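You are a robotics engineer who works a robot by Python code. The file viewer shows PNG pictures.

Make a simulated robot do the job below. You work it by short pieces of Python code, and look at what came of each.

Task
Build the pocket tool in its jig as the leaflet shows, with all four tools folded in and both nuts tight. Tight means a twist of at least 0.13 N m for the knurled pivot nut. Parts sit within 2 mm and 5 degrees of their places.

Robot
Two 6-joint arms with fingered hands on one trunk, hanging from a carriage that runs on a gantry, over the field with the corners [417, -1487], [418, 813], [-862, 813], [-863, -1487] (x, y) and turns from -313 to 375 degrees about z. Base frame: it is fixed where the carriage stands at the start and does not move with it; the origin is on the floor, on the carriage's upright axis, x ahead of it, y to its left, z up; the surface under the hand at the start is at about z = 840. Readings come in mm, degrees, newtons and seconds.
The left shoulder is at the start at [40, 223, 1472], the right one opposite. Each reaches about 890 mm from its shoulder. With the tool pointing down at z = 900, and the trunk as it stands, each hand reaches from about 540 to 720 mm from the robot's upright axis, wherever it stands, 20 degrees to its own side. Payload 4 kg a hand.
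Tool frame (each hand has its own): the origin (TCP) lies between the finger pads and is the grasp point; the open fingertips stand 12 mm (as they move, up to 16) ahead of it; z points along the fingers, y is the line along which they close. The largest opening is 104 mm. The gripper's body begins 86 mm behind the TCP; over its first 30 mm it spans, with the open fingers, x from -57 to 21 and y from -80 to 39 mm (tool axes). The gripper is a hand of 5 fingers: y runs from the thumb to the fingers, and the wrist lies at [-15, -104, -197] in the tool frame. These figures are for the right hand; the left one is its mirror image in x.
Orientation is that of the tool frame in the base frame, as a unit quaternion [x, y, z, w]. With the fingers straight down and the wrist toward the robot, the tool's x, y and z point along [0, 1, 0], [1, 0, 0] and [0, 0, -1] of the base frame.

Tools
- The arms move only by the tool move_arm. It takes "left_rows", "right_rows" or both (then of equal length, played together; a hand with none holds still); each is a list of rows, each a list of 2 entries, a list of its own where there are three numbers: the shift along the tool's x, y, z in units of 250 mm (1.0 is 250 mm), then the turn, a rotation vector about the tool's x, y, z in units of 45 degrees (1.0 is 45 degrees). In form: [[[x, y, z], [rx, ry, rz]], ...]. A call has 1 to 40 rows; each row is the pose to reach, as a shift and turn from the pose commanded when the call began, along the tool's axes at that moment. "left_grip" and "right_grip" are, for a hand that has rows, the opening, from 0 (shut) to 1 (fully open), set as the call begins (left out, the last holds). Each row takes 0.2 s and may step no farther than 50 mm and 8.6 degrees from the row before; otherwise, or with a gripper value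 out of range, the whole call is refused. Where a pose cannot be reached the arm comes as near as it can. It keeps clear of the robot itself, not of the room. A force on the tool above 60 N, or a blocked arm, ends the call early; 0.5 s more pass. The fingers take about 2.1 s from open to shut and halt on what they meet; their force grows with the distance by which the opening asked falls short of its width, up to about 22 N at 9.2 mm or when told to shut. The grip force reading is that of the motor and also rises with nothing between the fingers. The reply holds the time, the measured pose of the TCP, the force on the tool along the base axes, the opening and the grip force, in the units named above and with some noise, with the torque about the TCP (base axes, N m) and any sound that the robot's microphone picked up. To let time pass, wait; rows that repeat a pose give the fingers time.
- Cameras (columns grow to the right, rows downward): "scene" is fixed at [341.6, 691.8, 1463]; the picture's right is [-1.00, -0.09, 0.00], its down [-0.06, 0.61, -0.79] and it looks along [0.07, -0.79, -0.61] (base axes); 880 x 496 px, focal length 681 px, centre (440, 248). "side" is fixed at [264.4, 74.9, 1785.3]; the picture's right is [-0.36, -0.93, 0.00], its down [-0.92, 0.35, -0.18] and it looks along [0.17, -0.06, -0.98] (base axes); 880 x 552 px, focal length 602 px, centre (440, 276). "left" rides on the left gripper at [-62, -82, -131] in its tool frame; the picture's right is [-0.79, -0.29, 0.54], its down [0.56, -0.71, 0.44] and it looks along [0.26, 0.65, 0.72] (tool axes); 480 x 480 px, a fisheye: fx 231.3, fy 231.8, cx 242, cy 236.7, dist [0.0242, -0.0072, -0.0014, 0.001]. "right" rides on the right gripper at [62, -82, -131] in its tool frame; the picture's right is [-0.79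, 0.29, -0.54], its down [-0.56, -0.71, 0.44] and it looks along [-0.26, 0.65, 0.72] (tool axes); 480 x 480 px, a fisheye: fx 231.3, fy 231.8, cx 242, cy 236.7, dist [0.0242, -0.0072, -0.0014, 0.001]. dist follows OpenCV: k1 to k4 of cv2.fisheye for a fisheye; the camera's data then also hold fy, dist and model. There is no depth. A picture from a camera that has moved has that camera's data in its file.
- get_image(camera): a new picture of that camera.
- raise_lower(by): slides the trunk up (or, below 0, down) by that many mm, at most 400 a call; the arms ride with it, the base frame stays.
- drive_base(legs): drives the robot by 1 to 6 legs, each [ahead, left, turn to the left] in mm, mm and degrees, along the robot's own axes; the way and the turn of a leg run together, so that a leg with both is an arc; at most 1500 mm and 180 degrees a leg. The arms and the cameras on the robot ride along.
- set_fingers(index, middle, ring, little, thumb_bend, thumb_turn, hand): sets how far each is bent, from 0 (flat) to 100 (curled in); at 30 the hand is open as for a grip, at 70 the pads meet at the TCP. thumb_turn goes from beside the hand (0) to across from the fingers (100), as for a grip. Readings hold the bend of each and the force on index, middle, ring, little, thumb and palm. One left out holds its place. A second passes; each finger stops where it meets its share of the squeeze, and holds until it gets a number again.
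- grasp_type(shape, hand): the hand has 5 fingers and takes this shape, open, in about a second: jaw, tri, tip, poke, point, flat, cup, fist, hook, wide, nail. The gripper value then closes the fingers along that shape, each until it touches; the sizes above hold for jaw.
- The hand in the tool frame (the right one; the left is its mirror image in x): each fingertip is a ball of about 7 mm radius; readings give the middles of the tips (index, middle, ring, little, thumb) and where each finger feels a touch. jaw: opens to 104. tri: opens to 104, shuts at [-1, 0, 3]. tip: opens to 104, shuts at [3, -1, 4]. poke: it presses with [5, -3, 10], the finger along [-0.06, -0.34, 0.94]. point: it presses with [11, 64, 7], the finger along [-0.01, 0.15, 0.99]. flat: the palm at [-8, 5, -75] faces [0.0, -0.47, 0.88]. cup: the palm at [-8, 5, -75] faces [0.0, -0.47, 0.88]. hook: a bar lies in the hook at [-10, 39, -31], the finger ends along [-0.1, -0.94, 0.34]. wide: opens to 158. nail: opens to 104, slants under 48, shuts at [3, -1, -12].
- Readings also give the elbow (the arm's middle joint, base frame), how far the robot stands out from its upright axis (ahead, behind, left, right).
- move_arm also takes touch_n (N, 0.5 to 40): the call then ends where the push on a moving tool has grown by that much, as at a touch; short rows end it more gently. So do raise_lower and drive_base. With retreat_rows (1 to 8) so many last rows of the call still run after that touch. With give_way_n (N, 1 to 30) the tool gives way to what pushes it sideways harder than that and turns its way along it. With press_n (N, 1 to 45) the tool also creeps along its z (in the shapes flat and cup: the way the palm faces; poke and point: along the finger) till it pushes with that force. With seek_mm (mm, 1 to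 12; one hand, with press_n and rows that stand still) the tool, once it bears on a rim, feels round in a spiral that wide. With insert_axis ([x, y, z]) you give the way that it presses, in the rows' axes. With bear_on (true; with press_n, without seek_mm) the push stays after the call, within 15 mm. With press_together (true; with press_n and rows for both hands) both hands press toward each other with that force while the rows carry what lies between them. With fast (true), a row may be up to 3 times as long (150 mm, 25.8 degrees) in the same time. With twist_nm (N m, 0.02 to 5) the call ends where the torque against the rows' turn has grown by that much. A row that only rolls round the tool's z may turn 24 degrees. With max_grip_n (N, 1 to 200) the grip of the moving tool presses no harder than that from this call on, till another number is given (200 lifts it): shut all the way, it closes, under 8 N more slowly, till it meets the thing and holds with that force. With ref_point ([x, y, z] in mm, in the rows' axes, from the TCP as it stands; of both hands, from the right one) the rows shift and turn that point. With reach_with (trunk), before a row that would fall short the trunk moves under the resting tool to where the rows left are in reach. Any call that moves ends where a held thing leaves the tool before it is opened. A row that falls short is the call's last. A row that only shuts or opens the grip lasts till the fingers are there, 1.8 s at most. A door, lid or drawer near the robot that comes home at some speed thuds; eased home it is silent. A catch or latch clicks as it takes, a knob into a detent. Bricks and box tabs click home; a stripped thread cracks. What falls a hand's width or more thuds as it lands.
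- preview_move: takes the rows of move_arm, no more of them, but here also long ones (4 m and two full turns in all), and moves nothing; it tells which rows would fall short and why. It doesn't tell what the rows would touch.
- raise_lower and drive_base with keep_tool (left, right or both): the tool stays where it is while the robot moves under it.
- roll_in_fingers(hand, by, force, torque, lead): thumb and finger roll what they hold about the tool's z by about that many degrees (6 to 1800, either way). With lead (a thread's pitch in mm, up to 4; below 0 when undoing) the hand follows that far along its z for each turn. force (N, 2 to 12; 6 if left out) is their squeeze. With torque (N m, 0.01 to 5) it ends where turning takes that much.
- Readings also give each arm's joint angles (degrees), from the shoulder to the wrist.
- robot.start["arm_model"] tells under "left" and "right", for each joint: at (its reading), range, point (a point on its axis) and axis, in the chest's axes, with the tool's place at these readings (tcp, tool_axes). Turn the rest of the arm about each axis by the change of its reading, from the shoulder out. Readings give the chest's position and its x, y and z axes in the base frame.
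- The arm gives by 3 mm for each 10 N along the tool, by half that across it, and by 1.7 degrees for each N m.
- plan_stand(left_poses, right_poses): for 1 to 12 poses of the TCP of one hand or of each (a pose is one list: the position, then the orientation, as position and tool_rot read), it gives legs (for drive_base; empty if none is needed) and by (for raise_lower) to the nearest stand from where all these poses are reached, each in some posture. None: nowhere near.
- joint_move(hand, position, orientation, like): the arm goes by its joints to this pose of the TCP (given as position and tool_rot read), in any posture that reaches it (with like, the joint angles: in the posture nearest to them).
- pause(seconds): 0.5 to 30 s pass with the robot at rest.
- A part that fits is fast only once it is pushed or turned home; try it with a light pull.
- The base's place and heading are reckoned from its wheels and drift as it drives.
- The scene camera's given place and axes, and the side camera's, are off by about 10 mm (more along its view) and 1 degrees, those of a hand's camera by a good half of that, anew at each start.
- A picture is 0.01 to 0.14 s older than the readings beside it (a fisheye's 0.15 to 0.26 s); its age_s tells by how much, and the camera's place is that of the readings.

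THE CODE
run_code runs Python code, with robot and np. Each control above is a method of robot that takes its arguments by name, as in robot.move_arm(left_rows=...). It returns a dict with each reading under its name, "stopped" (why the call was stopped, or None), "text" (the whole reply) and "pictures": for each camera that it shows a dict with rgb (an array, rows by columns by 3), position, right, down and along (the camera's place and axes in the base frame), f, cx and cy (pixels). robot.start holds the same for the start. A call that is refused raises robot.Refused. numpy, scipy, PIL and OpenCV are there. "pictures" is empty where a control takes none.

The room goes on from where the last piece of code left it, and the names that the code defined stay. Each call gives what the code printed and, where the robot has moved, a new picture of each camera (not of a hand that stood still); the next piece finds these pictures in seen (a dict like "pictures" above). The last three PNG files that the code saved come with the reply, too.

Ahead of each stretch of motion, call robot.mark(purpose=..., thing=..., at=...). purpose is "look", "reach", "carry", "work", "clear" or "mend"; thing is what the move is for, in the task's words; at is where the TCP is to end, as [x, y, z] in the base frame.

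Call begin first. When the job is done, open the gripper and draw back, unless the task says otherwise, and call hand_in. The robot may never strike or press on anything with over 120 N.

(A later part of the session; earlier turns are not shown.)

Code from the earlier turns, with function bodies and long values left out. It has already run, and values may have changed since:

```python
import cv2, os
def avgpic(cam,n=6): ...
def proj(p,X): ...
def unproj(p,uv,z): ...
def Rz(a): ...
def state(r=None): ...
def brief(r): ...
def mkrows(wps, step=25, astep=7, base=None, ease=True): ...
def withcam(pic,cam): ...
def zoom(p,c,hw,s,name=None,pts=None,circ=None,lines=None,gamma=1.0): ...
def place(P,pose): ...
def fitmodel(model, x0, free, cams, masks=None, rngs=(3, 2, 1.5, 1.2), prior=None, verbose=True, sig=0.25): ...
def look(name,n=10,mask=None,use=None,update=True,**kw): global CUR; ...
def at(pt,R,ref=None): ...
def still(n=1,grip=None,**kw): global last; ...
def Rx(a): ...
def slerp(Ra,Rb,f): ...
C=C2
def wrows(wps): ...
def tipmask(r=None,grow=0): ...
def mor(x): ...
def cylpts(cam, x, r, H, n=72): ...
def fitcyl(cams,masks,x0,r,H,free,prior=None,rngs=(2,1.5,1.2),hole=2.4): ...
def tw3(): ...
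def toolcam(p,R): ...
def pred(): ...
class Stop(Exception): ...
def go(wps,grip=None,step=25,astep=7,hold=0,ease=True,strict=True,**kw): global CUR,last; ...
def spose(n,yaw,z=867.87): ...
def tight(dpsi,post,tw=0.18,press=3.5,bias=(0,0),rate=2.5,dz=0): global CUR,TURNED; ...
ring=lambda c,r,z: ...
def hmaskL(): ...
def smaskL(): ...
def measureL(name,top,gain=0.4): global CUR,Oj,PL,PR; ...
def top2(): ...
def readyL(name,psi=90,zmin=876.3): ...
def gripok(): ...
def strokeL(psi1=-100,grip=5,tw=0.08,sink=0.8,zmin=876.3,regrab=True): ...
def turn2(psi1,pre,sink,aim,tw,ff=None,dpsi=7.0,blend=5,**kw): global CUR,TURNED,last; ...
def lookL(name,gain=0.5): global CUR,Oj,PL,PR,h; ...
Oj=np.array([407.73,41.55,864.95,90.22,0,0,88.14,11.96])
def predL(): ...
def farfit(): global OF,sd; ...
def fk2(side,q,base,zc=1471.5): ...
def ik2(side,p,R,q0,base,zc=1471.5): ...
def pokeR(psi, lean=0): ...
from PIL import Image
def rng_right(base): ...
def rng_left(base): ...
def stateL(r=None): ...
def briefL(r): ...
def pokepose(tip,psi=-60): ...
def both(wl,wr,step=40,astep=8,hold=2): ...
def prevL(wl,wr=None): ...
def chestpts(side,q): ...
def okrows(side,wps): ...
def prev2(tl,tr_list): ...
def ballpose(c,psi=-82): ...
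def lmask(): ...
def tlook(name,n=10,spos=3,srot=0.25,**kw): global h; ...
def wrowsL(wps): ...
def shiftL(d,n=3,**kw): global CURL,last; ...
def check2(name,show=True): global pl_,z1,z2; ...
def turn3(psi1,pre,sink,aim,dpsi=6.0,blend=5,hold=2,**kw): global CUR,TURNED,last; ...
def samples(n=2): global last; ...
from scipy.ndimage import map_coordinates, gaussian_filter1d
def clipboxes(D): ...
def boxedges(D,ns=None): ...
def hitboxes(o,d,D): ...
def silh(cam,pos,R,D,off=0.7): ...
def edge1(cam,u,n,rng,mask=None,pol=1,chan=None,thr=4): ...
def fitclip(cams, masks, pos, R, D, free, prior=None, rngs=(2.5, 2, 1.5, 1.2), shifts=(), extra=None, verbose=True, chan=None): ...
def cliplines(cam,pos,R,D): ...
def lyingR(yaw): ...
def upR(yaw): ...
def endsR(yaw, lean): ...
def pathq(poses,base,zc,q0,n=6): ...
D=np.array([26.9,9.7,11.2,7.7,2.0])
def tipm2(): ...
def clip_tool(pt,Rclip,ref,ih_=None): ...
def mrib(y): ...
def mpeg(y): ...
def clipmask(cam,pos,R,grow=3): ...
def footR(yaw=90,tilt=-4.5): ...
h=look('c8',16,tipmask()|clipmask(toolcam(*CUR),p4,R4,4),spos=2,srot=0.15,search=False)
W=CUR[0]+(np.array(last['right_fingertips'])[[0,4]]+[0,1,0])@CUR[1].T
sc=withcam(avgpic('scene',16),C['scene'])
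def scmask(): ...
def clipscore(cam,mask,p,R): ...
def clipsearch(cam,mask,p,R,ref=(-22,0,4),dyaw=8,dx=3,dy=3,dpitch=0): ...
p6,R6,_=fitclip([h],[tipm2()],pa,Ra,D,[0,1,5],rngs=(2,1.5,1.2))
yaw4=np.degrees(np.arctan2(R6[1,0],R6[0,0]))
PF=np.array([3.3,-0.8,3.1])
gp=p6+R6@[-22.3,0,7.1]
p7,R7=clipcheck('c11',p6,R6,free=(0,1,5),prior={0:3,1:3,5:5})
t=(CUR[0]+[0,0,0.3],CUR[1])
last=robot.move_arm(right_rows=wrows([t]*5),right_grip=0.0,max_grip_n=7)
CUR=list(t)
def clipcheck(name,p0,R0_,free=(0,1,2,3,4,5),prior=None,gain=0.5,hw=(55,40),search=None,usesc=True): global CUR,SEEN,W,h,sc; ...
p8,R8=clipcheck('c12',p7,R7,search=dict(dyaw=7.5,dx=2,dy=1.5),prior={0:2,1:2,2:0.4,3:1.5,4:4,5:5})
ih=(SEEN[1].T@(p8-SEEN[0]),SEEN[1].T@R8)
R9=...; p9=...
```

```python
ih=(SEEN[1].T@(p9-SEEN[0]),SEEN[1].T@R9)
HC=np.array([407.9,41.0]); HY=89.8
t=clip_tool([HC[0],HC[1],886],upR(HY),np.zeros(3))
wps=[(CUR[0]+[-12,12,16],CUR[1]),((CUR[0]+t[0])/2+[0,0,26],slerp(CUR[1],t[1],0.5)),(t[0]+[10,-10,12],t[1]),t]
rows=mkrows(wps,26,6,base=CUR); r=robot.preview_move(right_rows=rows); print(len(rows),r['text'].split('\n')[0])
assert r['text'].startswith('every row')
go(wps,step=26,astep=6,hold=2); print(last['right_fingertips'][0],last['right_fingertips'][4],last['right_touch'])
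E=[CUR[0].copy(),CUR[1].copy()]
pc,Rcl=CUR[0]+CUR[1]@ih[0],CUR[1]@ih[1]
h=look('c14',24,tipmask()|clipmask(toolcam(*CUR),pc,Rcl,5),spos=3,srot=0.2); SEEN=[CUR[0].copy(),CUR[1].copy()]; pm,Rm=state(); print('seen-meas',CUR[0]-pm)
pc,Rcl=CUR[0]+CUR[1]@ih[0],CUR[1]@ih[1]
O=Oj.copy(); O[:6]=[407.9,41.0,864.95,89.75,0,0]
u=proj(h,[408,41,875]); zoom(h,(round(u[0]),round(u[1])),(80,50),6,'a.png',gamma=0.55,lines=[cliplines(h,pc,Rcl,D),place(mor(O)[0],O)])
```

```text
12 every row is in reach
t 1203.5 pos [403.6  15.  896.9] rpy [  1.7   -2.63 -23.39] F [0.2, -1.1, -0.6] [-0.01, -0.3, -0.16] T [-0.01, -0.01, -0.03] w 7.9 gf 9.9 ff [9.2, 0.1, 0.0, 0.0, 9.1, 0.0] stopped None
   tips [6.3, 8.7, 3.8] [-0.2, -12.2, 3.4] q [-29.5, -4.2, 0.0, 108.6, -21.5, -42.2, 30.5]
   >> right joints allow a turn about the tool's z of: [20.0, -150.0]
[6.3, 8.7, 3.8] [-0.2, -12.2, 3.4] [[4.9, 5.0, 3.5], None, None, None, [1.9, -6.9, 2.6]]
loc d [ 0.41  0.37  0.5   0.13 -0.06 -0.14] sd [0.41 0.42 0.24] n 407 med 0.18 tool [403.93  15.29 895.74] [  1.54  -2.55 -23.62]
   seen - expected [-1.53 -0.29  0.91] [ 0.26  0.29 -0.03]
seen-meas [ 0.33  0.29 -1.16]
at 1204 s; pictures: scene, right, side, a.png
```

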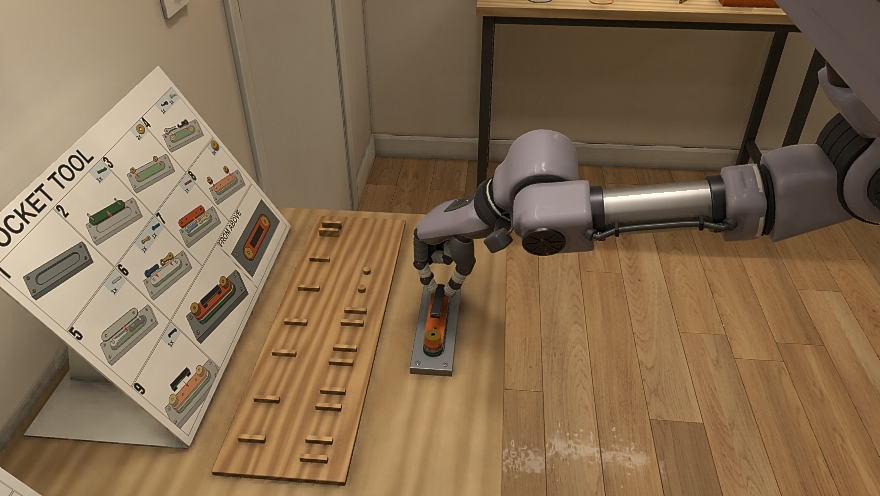

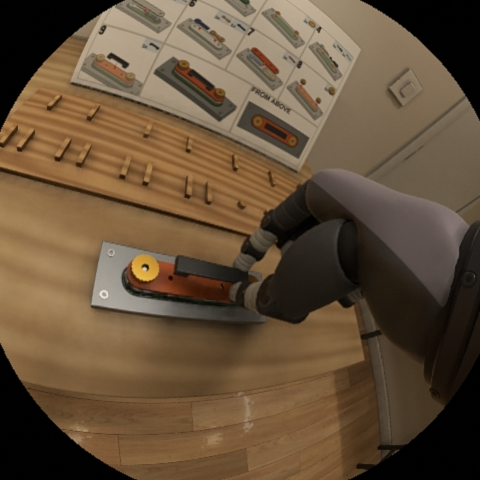

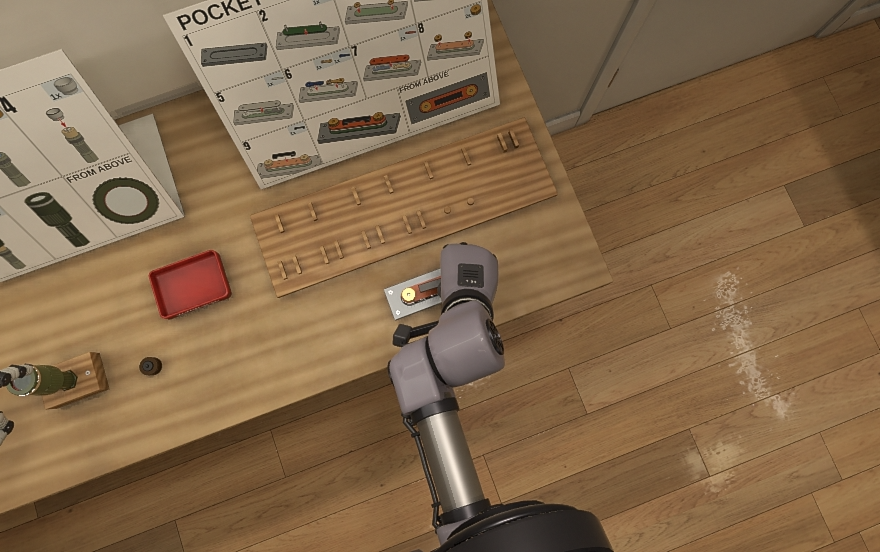

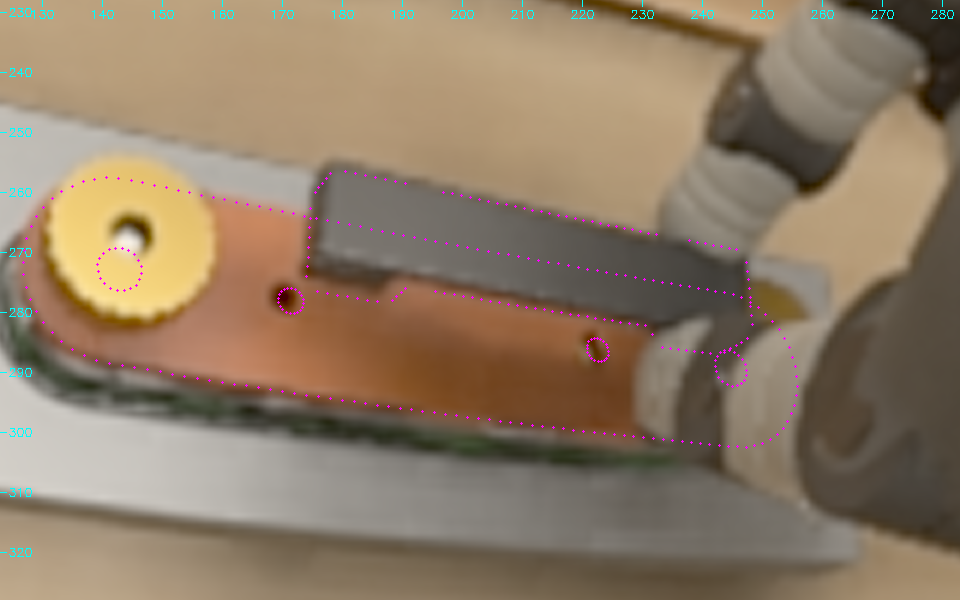

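```python
def blob(cam,P,r=3.2,ch=0):
    # dark spot centre near the projection of P
    u=proj(cam,P); g=cam['f32'][...,ch]
    for it in range(4):
        s=np.arange(-r-1.5,r+1.51,0.25); X,Y=np.meshgrid(s,s); v=map_coordinates(g,[u[1]+Y,u[0]+X],order=1); d=np.hypot(X,Y)
        ring=(d>r)&(d<r+1.5); A=np.c_[np.ones(ring.sum()),X[ring],Y[ring]]; co=np.linalg.lstsq(A,v[ring],rcond=None)[0]; bg=co[0]+co[1]*X+co[2]*Y
        w=np.clip(1-v/bg-0.08,0,None)*(d<=r); u=u+[(w*X).sum()/w.sum(),(w*Y).sum()/w.sum()]
    return u
HO=place(np.array([[-22,0],[22,0]]),O)
HO=np.array([unproj(h,blob(h,P),864.95) for P in HO]); print('holes',HO,np.linalg.norm(HO[1]-HO[0]))
z2,L2=fitcyl([h],[None],np.r_[408,85,875.9,0,0,0],9.66,7.97,[0,1],hole=2.47,rngs=(2.5,2,1.5,1.2))
sc=withcam(avgpic('scene',24),C['scene']); sd=withcam(avgpic('side',24),C['side'])
pa,Ra=clipsearch(h,tipm2(),pc,Rcl,dyaw=3,dx=1,dy=0)
p10,R10,_=fitclip([h],[tipm2()],pa,Ra,D,[0,1,2,3,4,5],rngs=(2,1.5,1.2),extra=lambda p,R,D:[(p+R@[-22,0,6]-(pc+Rcl@[-22,0,6]))[2]/0.4],prior={3:3,4:4})
print(p10+np.array([[-22,0,-3],[22,0,-3]])@R10.T)
O[0:2]=HO.mean(0)[:2]; O[3]=np.degrees(np.arctan2(*(HO[1]-HO[0])[[1,0]]))
u=proj(sc,[408,41,875]); zoom(sc,(round(u[0]),round(u[1])),(26,42),11,'b.png',gamma=0.7,lines=[cliplines(sc,p10,R10,D),place(mor(O)[0],O)]+[cylpts(sc,z2,9.66,7.97)[0]])
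u=proj(sd,[408,61,875]); zoom(sd,(round(u[0]),round(u[1])),(30,20),14,'c.png',gamma=0.7,lines=[cliplines(sd,p10,R10,D),place(mor(O)[0],O)]+[cylpts(sd,z2,9.66,7.97)[0]])
u=proj(h,[408,41,875]); zoom(h,(round(u[0]),round(u[1])),(60,32),8,'a.png',gamma=0.55,lines=[cliplines(h,p10,R10,D),place(mor(O)[0],O)]);
```

```text
holes [[408.03  19.66 864.95]
 [408.23  64.03 864.95]] 44.36742479840055
cyl [408.28  85.63 875.9    0.     0.     0.     9.66   7.97   2.47] sd [0.04 0.05] [(121, 0.12)]
clip [407.05  41.2  886.99  -0.81  -3.4    0.74  26.9    9.7   11.2    7.7    2.  ] sd [0.3  0.28 0.5  0.98 1.48 0.47] [(83, 0.17)]
[[406.25  19.19 884.14]
 [408.17  63.14 883.85]]
at 1204 s; pictures: b.png, c.png, a.png
```

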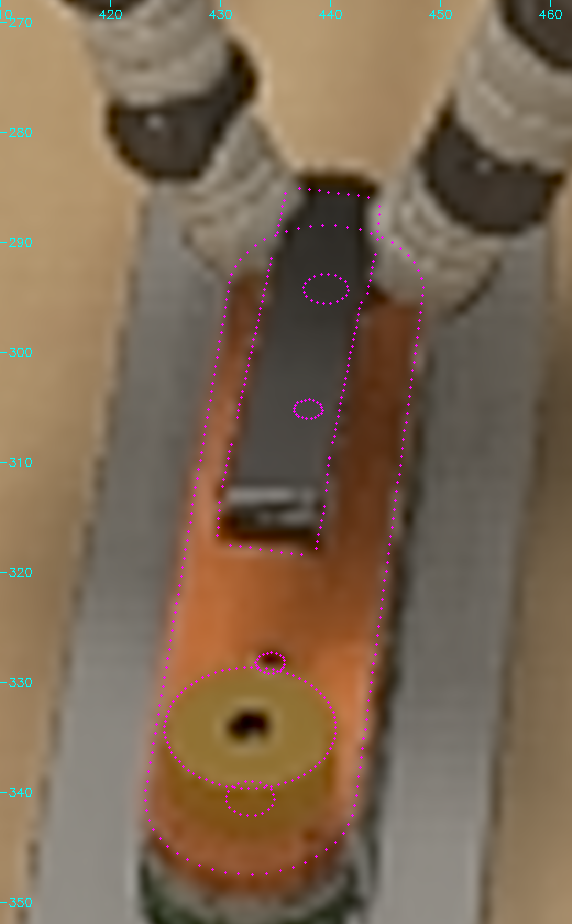

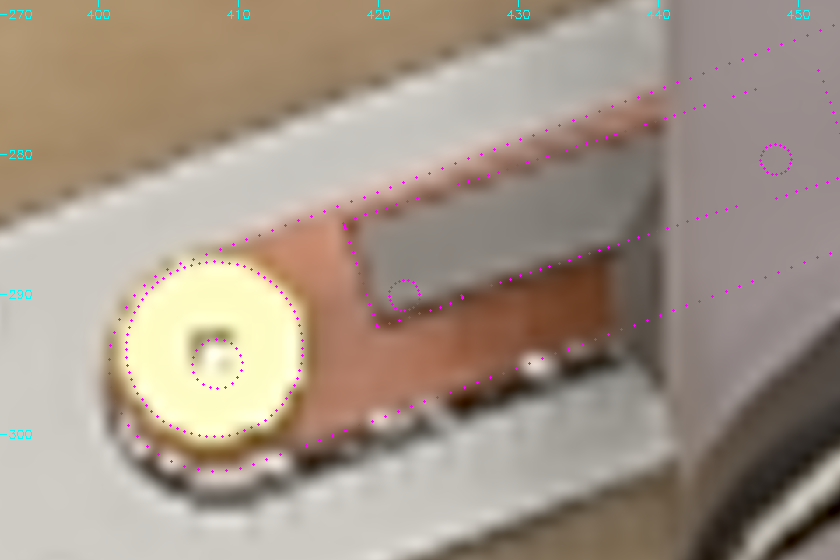

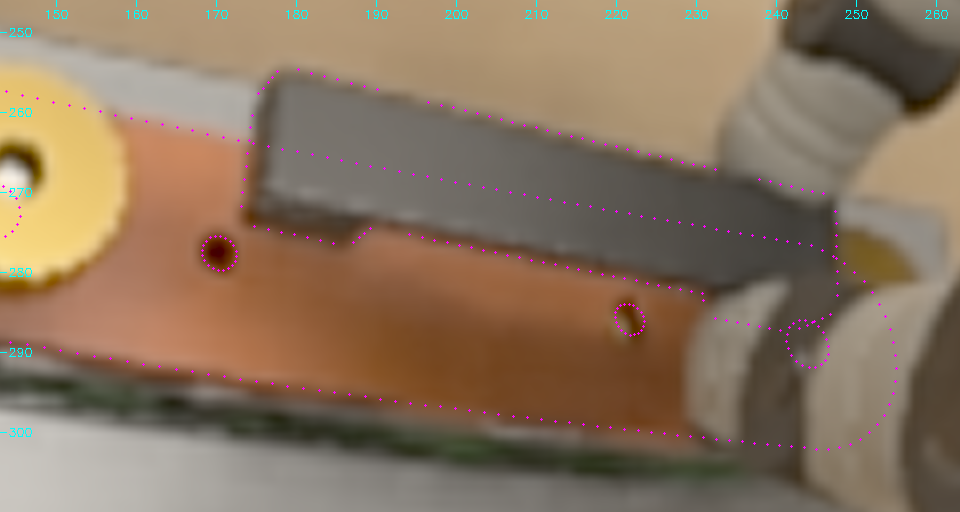

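```python
HA=np.array([408.05,19.65]); HY=89.8; PINA=np.array([-22,0,-3.]); PINB=np.array([22,0,-3.])
ih=(SEEN[1].T@(p10-SEEN[0]),SEEN[1].T@R10)
CUR=[E[0]+0.75*(SEEN[0]-E[0]),slerp(E[1],SEEN[1],0.8)]
def clipR(yaw,pitch=0): return Rz(yaw-90)@Rx(pitch)@upR(90)
t=clip_tool([HA[0],HA[1],868.0],clipR(HY,-0.8),PINA)
go([(t[0]+[0,0,7],t[1]),t],step=4.5,astep=2,hold=2); print(last['right_fingertips'][0],last['right_fingertips'][4])
def insertlook(name,zs=0.4,show=True,n=24):
    global h,sc,sd,CUR,SEEN,E,z2,pc,Rcl
    E=[CUR[0].copy(),CUR[1].copy()]; pc,Rcl=CUR[0]+CUR[1]@ih[0],CUR[1]@ih[1]
    h=look(name,n,tipmask()|clipmask(toolcam(*CUR),pc,Rcl,5),spos=3,srot=0.2,search=False); SEEN=[CUR[0].copy(),CUR[1].copy()]
    pc,Rcl=CUR[0]+CUR[1]@ih[0],CUR[1]@ih[1]; CUR=E
    z2,L2=fitcyl([h],[None],np.r_[408.2,85.6,875.9,0,0,0],9.66,7.97,[0,1],hole=2.47,rngs=(2.5,2,1.5,1.2))
    nm=np.zeros((480,480),np.uint8); u=proj(h,np.r_[z2[:2],872.]); cv2.circle(nm,(int(u[0]),int(u[1])),17,1,-1); u=proj(h,[408,-2.4,872.]); cv2.circle(nm,(int(u[0]),int(u[1])),15,1,-1)
    O2=fitmodel(mor,O,[0,1,3],[h],[tipmask()|tipm2()|clipmask(h,pc,Rcl,3)|(nm>0)],rngs=(2,1.5,1.2),prior={1:1})
    p,R,_=fitclip([h],[tipm2()],pc,Rcl,D,[0,1,2,3,4,5],rngs=(2.5,2,1.5,1.2),extra=lambda p,R,D:[(p+R@[-22,0,6]-(pc+Rcl@[-22,0,6]))[2]/zs],prior={3:2,4:3})
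    print('pins',np.round(p+np.array([PINA,PINB])@R.T,2).tolist(),'roll',round(np.degrees(R[0,2]),1),'holes by outline',np.round(place(np.array([[-22,0],[22,0]]),O2)[:,:2],2).tolist())
    if show:
        sc=withcam(avgpic('scene',16),C['scene']); sd=withcam(avgpic('side',16),C['side'])
        u=proj(sc,[408,41,870]); zoom(sc,(round(u[0]),round(u[1])),(26,38),11,'b.png',gamma=0.7,lines=[cliplines(sc,p,R,D),cylpts(sc,z2,9.66,7.97)[0]])
        u=proj(sd,[408,61,870]); zoom(sd,(round(u[0]),round(u[1])),(26,18),14,'c.png',gamma=0.7,lines=[cliplines(sd,p,R,D),cylpts(sd,z2,9.66,7.97)[0]])
        u=proj(h,[408,45,870]); zoom(h,(round(u[0]),round(u[1])),(64,32),8,'a.png',gamma=0.55,lines=[cliplines(h,p,R,D),place(mor(O2)[0],O2)])
    return p,R
p11,R11=insertlook('c15')
```

```text
t 1205.0 pos [408.1  15.3 881.2] rpy [  0.32   0.06 -21.19] F [-0.6, -0.4, -2.3] [0.1, 0.63, -0.23] T [-0.01, 0.02, 0.01] w 7.9 gf 9.9 ff [9.3, 0.1, 0.0, 0.1, 9.2, 0.0] stopped None
   tips [6.3, 8.7, 3.8] [-0.2, -12.2, 3.4] q [-26.9, -3.5, 0.0, 105.7, -19.1, -44.4, 26.9]
   >> right joints allow a turn about the tool's z of: [30.0, -150.0]
[6.3, 8.7, 3.8] [-0.2, -12.2, 3.4]
loc d [ 0.88  0.85 -0.64  0.03  0.04  0.06] sd [0.4  0.39 0.26] n 378 med 0.14 tool [408.5   15.14 881.01] [  0.16   0.21 -21.18]
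   seen - expected [ 1.96 -0.61  1.27] [ 0.13 -0.08  0.14]
cyl [408.34  85.74 875.9    0.     0.     0.     9.66   7.97   2.47] sd [0.04 0.04] [(121, 0.12)]
fit [408.05  41.64 864.95  89.11   0.     0.    88.14  11.96] sd [0.08 0.15 0.16] [(58, 0.15)]
clip [409.85  41.19 872.16   0.08   2.28   0.04  26.9    9.7   11.2    7.7    2.  ] sd [0.33 0.37 0.65 1.46 2.36 0.73] [(54, 0.18)]
pins [[409.74, 19.17, 869.39], [409.73, 63.16, 868.94]] roll 2.2 holes by outline [[407.71, 19.65], [408.39, 63.64]]
at 1205 s; pictures: scene, right, side, b.png, c.png, a.png
```

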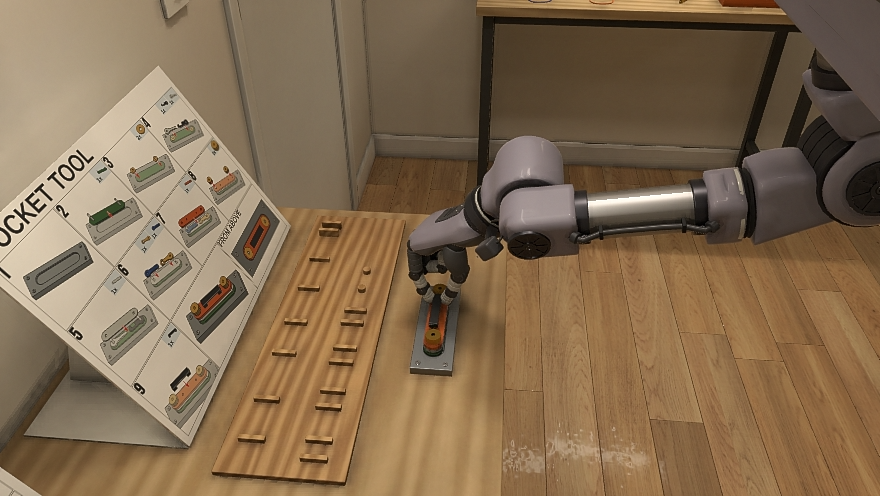

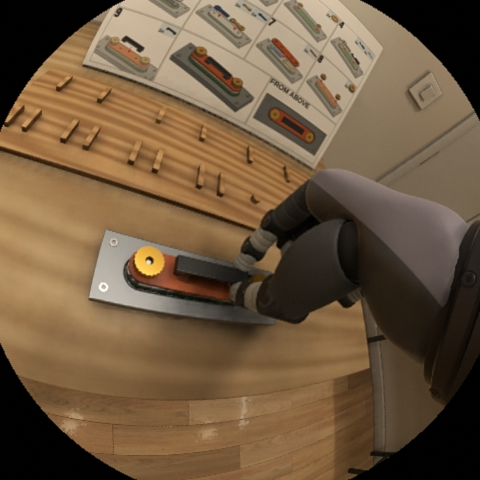

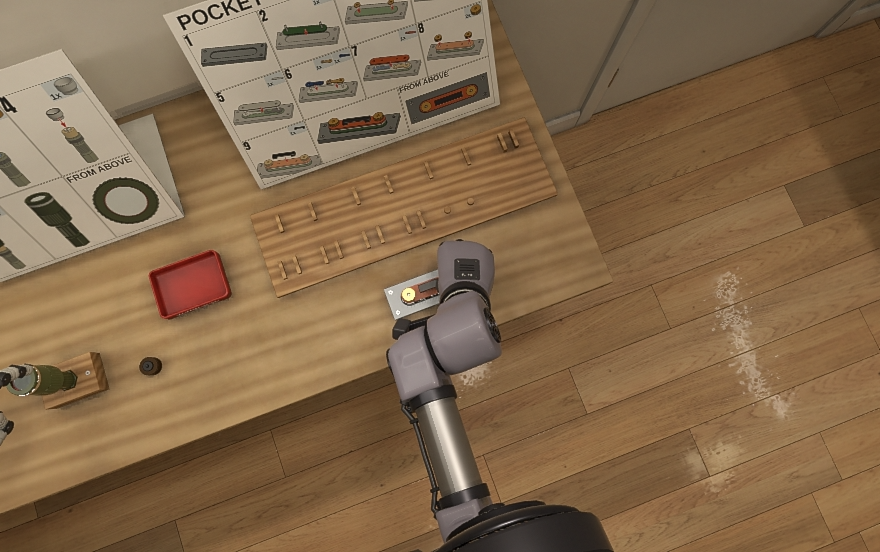

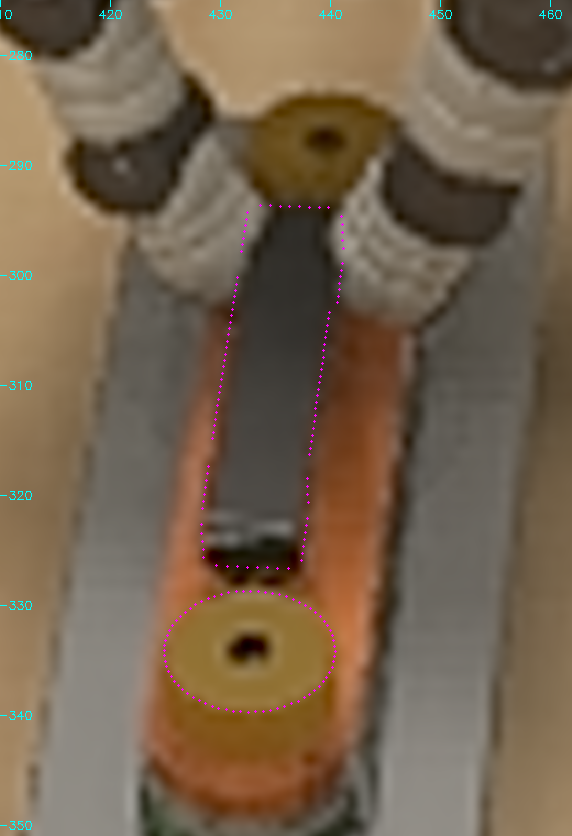

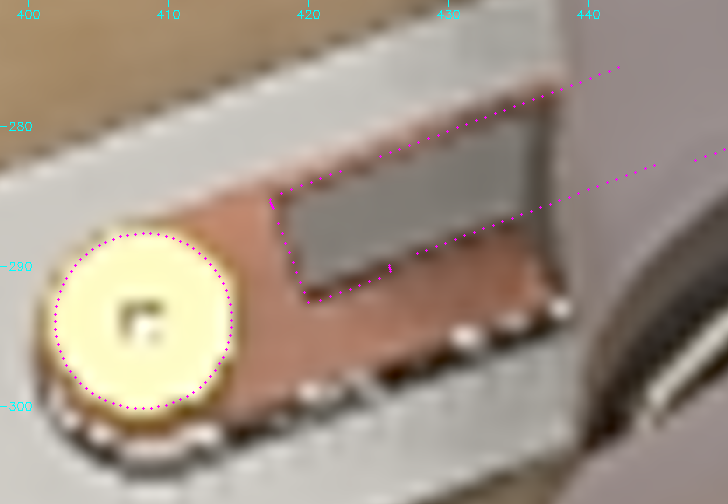

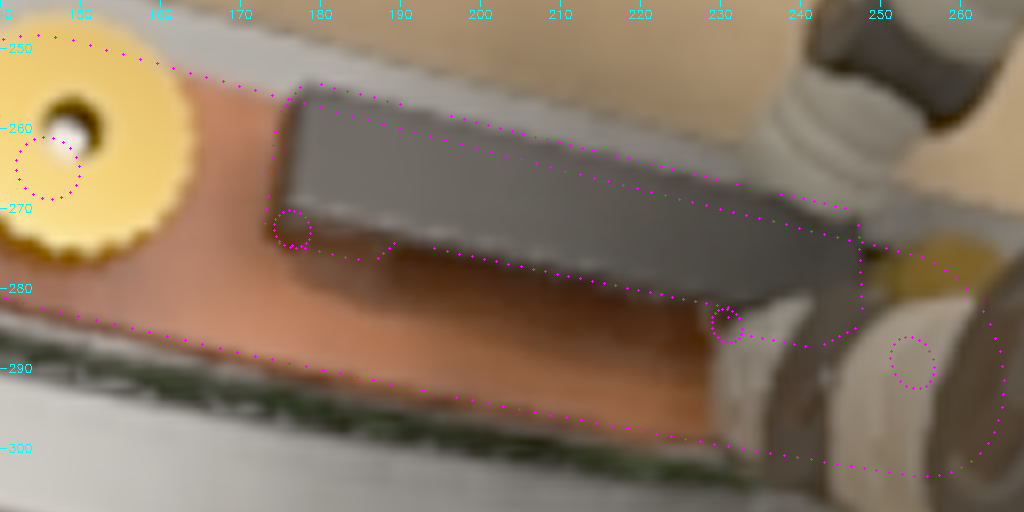

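```python
ih=(SEEN[1].T@(0.5*(p11+pc)-SEEN[0]),SEEN[1].T@slerp(Rcl,R11,0.5))
d=np.array([-1.45*0.85,0.5*0.85,-2.5])
go([(CUR[0]+d,CUR[1])],step=1.5,hold=2,ease=False); CUR[0]=CUR[0]+(SEEN[0]-E[0])
p12,R12=insertlook('c16')
```

```text
t 1205.9 pos [407.7  18.2 877.9] rpy [  0.32   0.06 -21.19] F [0.2, 0.8, 0.3] [0.17, 0.45, 0.03] T [0.02, 0.0, 0.02] w 7.9 gf 9.3 ff [9.2, 0.1, 0.0, 0.0, 9.2, 0.0] stopped None
   tips [6.3, 8.7, 3.8] [-0.2, -12.2, 3.4] q [-27.0, -3.7, 0.0, 105.2, -19.4, -43.9, 27.2]
   >> right joints allow a turn about the tool's z of: [30.0, -150.0]
loc d [-0.07  0.56  0.06  0.02  0.1   0.01] sd [0.38 0.37 0.24] n 409 med 0.16 tool [406.66  16.43 878.21] [  0.1    0.18 -21.15]
   seen - expected [-0.6   0.87 -0.3 ] [ 0.06 -0.08  0.17]
cyl [408.27  85.74 875.9    0.     0.     0.     9.66   7.97   2.47] sd [0.04 0.04] [(121, 0.15)]
fit [408.19  41.59 864.95  89.48   0.     0.    88.14  11.96] sd [0.08 0.11 0.17] [(55, 0.12)]
clip [407.77  42.83 869.93   1.54   2.19   0.4   26.9    9.7   11.2    7.7    2.  ] sd [0.32 0.41 0.66 1.53 2.48 0.75] [(47, 0.19)]
pins [[407.75, 20.89, 866.61], [407.44, 64.86, 867.27]] roll 3.2 holes by outline [[407.99, 19.59], [408.39, 63.59]]
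at 1206 s; pictures: scene, side, b.png, c.png, a.png
```

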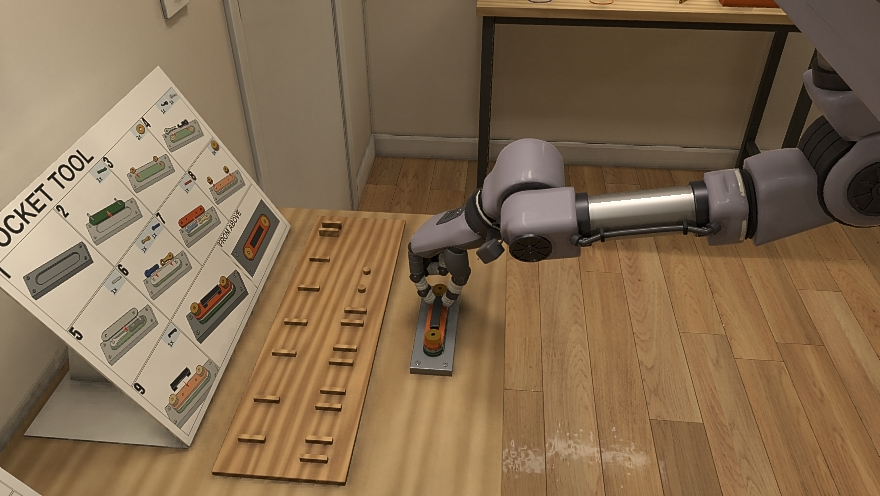

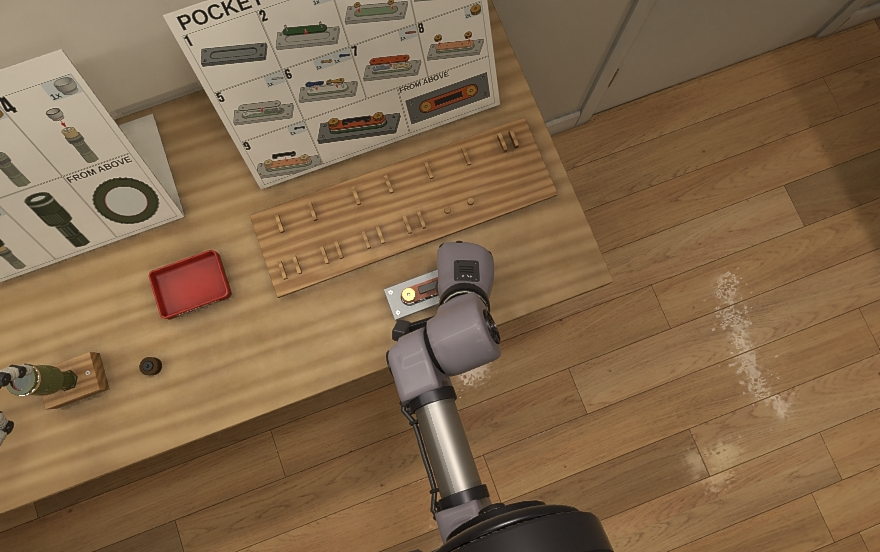

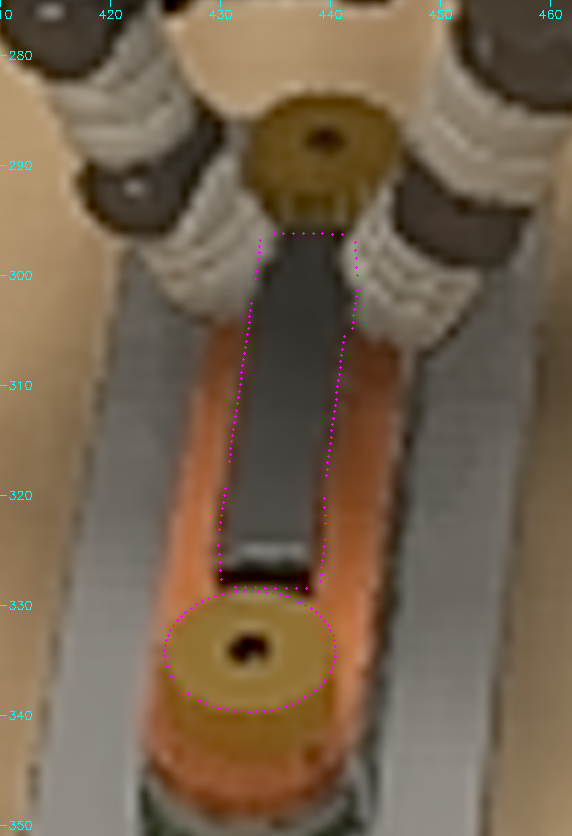

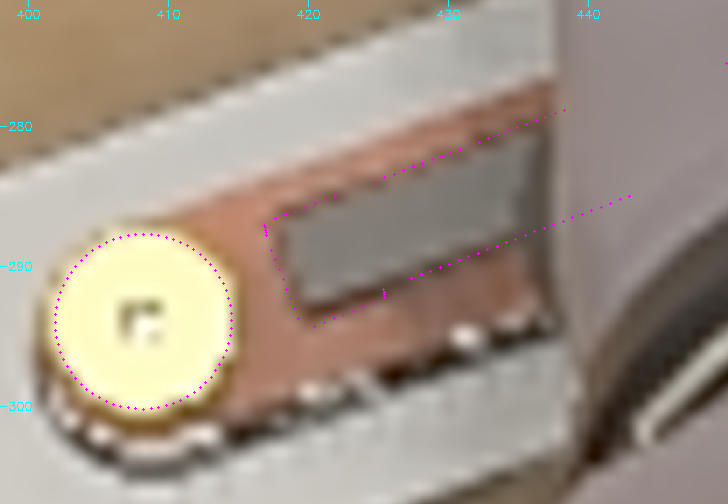

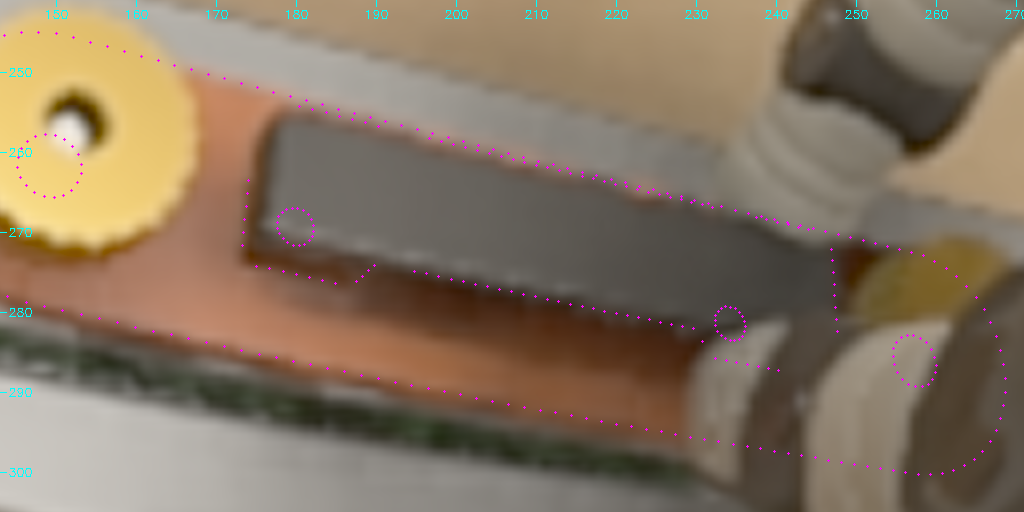

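```python
CUR[0]=CUR[0]+(SEEN[0]-E[0])
robot.mark(purpose='work',thing='black clip (pins into the two small holes of the orange scale)',at=(CUR[0]+[0.5,-0.5,-2.8]).tolist())
d=np.array([0.5,-0.5,0])
wps=[(CUR[0]+d+[0,0,-z],CUR[1]) for z in (0.5,1.2,1.9,2.5,2.8,2.8,2.8,2.8)]
last=robot.move_arm(right_rows=wrows(wps)); brief(last); CUR=list(wps[-1]); print(last['right_fingertips'][0],last['right_fingertips'][4],last['right_touch'])
p13,R13=insertlook('c17')
```

```text
t 1207.6 pos [408.6  16.  879.3] rpy [  0.25  -0.04 -21.1 ] F [-0.6, 0.0, 10.0] [-0.47, 0.89, 10.01] T [-0.04, 0.04, -0.01] w 3.3 gf 10.1 ff [7.8, 0.1, 0.0, 0.1, 18.3, 0.0] stopped None
   tips [6.1, 3.2, 3.0] [-0.8, -5.0, 1.0] q [-26.8, -3.4, 0.0, 105.1, -19.3, -43.8, 27.3]
   >> right joints allow a turn about the tool's z of: [30.0, -150.0]
[6.1, 3.2, 3.0] [-0.8, -5.0, 1.0] [[3.4, 2.5, 6.0], None, None, None, [0.1, -6.1, 6.7]]
loc d [0.78 0.61 0.54 0.05 0.1  0.01] sd [0.4  0.4  0.26] n 382 med 0.15 tool [408.29  14.22 878.53] [  0.16   0.06 -21.13]
   seen - expected [ 1.12 -1.71  3.12] [ 0.07 -0.22  0.19]
cyl [408.31  85.39 875.9    0.     0.     0.     9.66   7.97   2.47] sd [0.04 0.04] [(121, 0.14)]
fit [408.21  41.24 864.95  89.33   0.     0.    88.14  11.96] sd [0.08 0.14 0.16] [(61, 0.14)]
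clip [408.12  41.3  869.64   0.06   0.31   1.69  26.9    9.7   11.2    7.7    2.  ] sd [0.33 0.41 0.73 1.69 2.56 0.77] [(38, 0.28)]
pins [[408.72, 19.28, 866.88], [407.39, 63.24, 866.4]] roll 1.2 holes by outline [[407.95, 19.24], [408.47, 63.24]]
at 1208 s; pictures: scene, right, side, b.png, c.png, a.png
```

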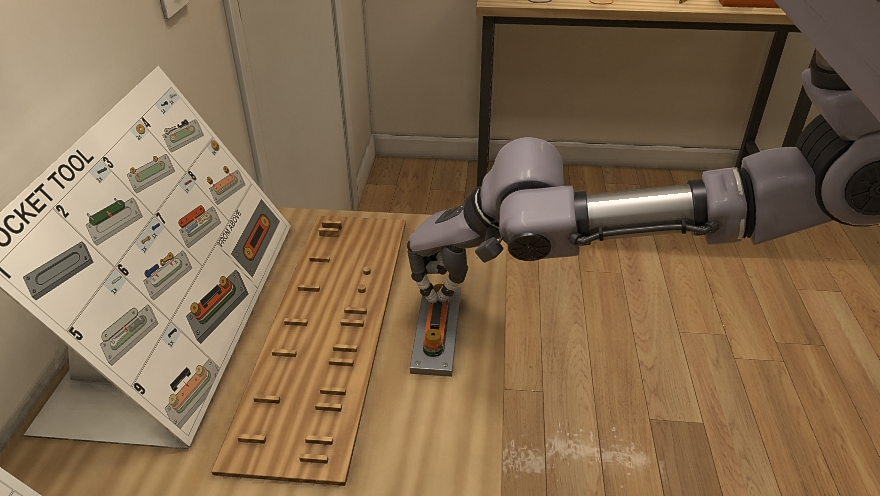

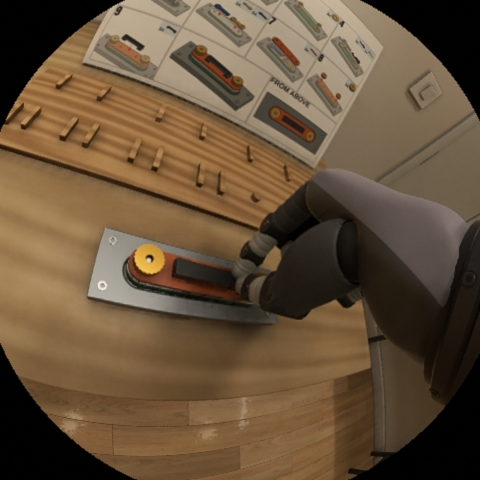

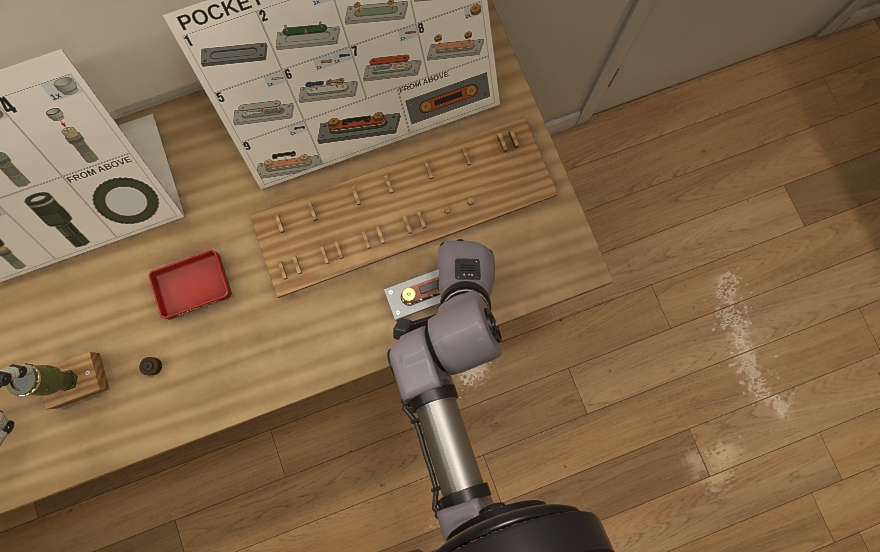

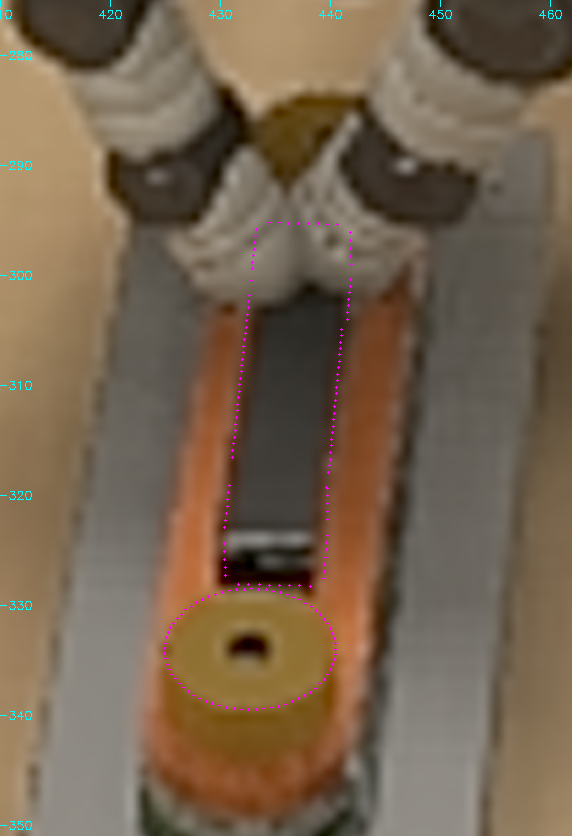

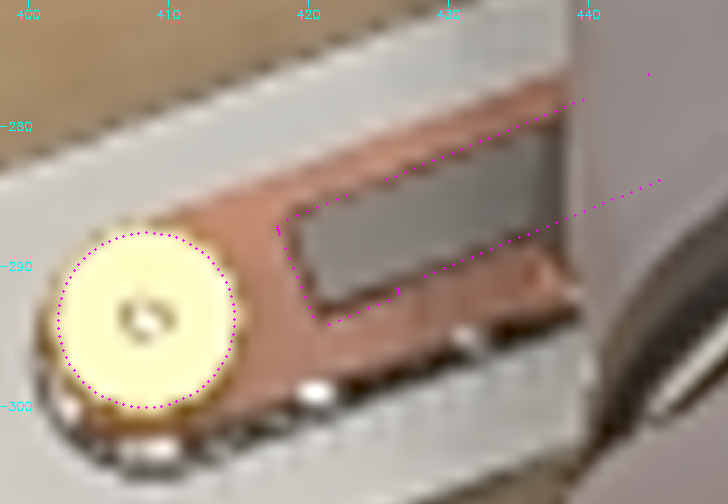

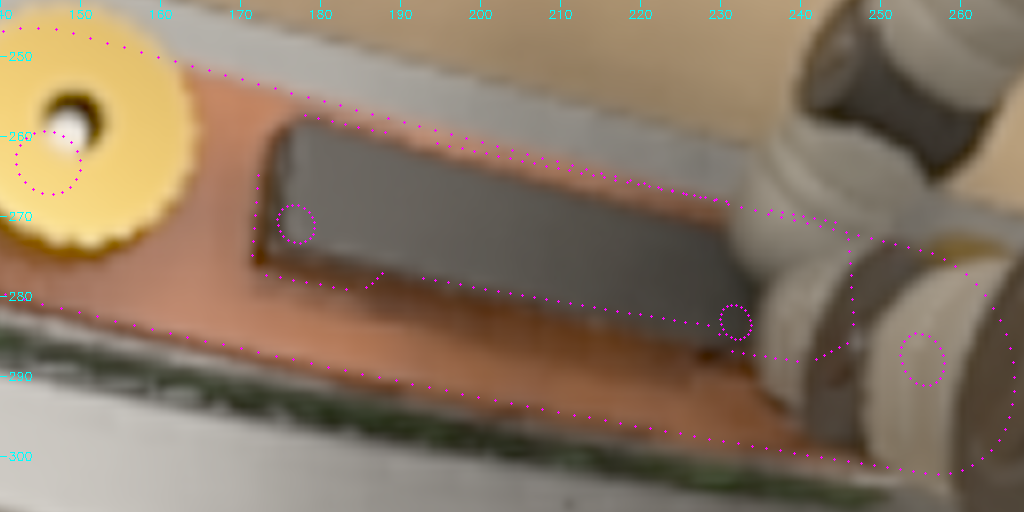

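```python
def chroma(cam):
    f=cam['f32']; s=(f[...,0]-f[...,2])/(f.sum(2)+30)*400; q=dict(cam); q['f32']=np.repeat(s[...,None],3,2).astype(np.float32); return q
print(last['text'].split('\n')[-3:])
hm=tipm2()|tipmask()
for z in (865.0,866.5,868):
    p,R,_=fitclip([chroma(h)],[tipm2()],np.array([408.2,41.3,z]),upR(89.8),D,[0,1,3,5],rngs=(2.5,2,1.5,1.2),prior={3:4})
    print(z,np.round(p+np.array([[-22,0,0],[22,0,0]])@R.T,2).tolist())
ps,Rs=np.array([408.2,41.3,864.95]),upR(89.8)
u=proj(h,[408,41,870]); a=zoom(h,(round(u[0]),round(u[1])),(50,26),10,gamma=0.5,lines=[cliplines(h,ps,Rs,D)]); b=zoom(h,(round(u[0]),round(u[1])),(50,26),10,gamma=0.5)
Image.fromarray(np.vstack([a,b])).save('a.png')
u=proj(sc,[408,45,870]); a=zoom(sc,(round(u[0]),round(u[1])),(16,30),14,gamma=0.7,lines=[cliplines(sc,ps,Rs,D)]); b=zoom(sc,(round(u[0]),round(u[1])),(16,30),14,gamma=0.7)
Image.fromarray(np.hstack([a,b])).save('b.png')
u=proj(sd,[408,61,870]); zoom(sd,(round(u[0]),round(u[1])),(26,18),14,'c.png',gamma=0.7,lines=[cliplines(sd,ps,Rs,D)]);
```

```text
['stands out: [363.0, 205.0, 496.0, 354.0]', 'chest position: [100.1, 309.5, 1471.0]', 'chest axes: [[0.9997, -0.0226, 0.0003], [0.0226, 0.9997, -0.0003], [-0.0003, 0.0003, 1.0]]']
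clip [408.2   41.94 865.     4.37   0.     1.14  26.9    9.7   11.2    7.7    2.  ] sd [0.06 0.18 1.12 0.58] [(74, 0.3)]
865.0 [[408.56, 20.0, 863.32], [407.84, 63.87, 866.68]]
clip [407.44  41.57 866.5   -4.63   0.    -3.56  26.9    9.7   11.2    7.7    2.  ] sd [0.06 0.23 2.29 1.04] [(77, 0.34)]
866.5 [[406.0, 19.69, 868.27], [408.88, 63.45, 864.73]]
clip [406.76  40.18 868.     3.73   0.     0.87  26.9    9.7   11.2    7.7    2.  ] sd [0.07 0.18 1.1  0.56] [(71, 0.29)]
868 [[407.02, 18.23, 866.57], [406.51, 62.14, 869.43]]
at 1208 s; pictures: a.png, b.png, c.png
```

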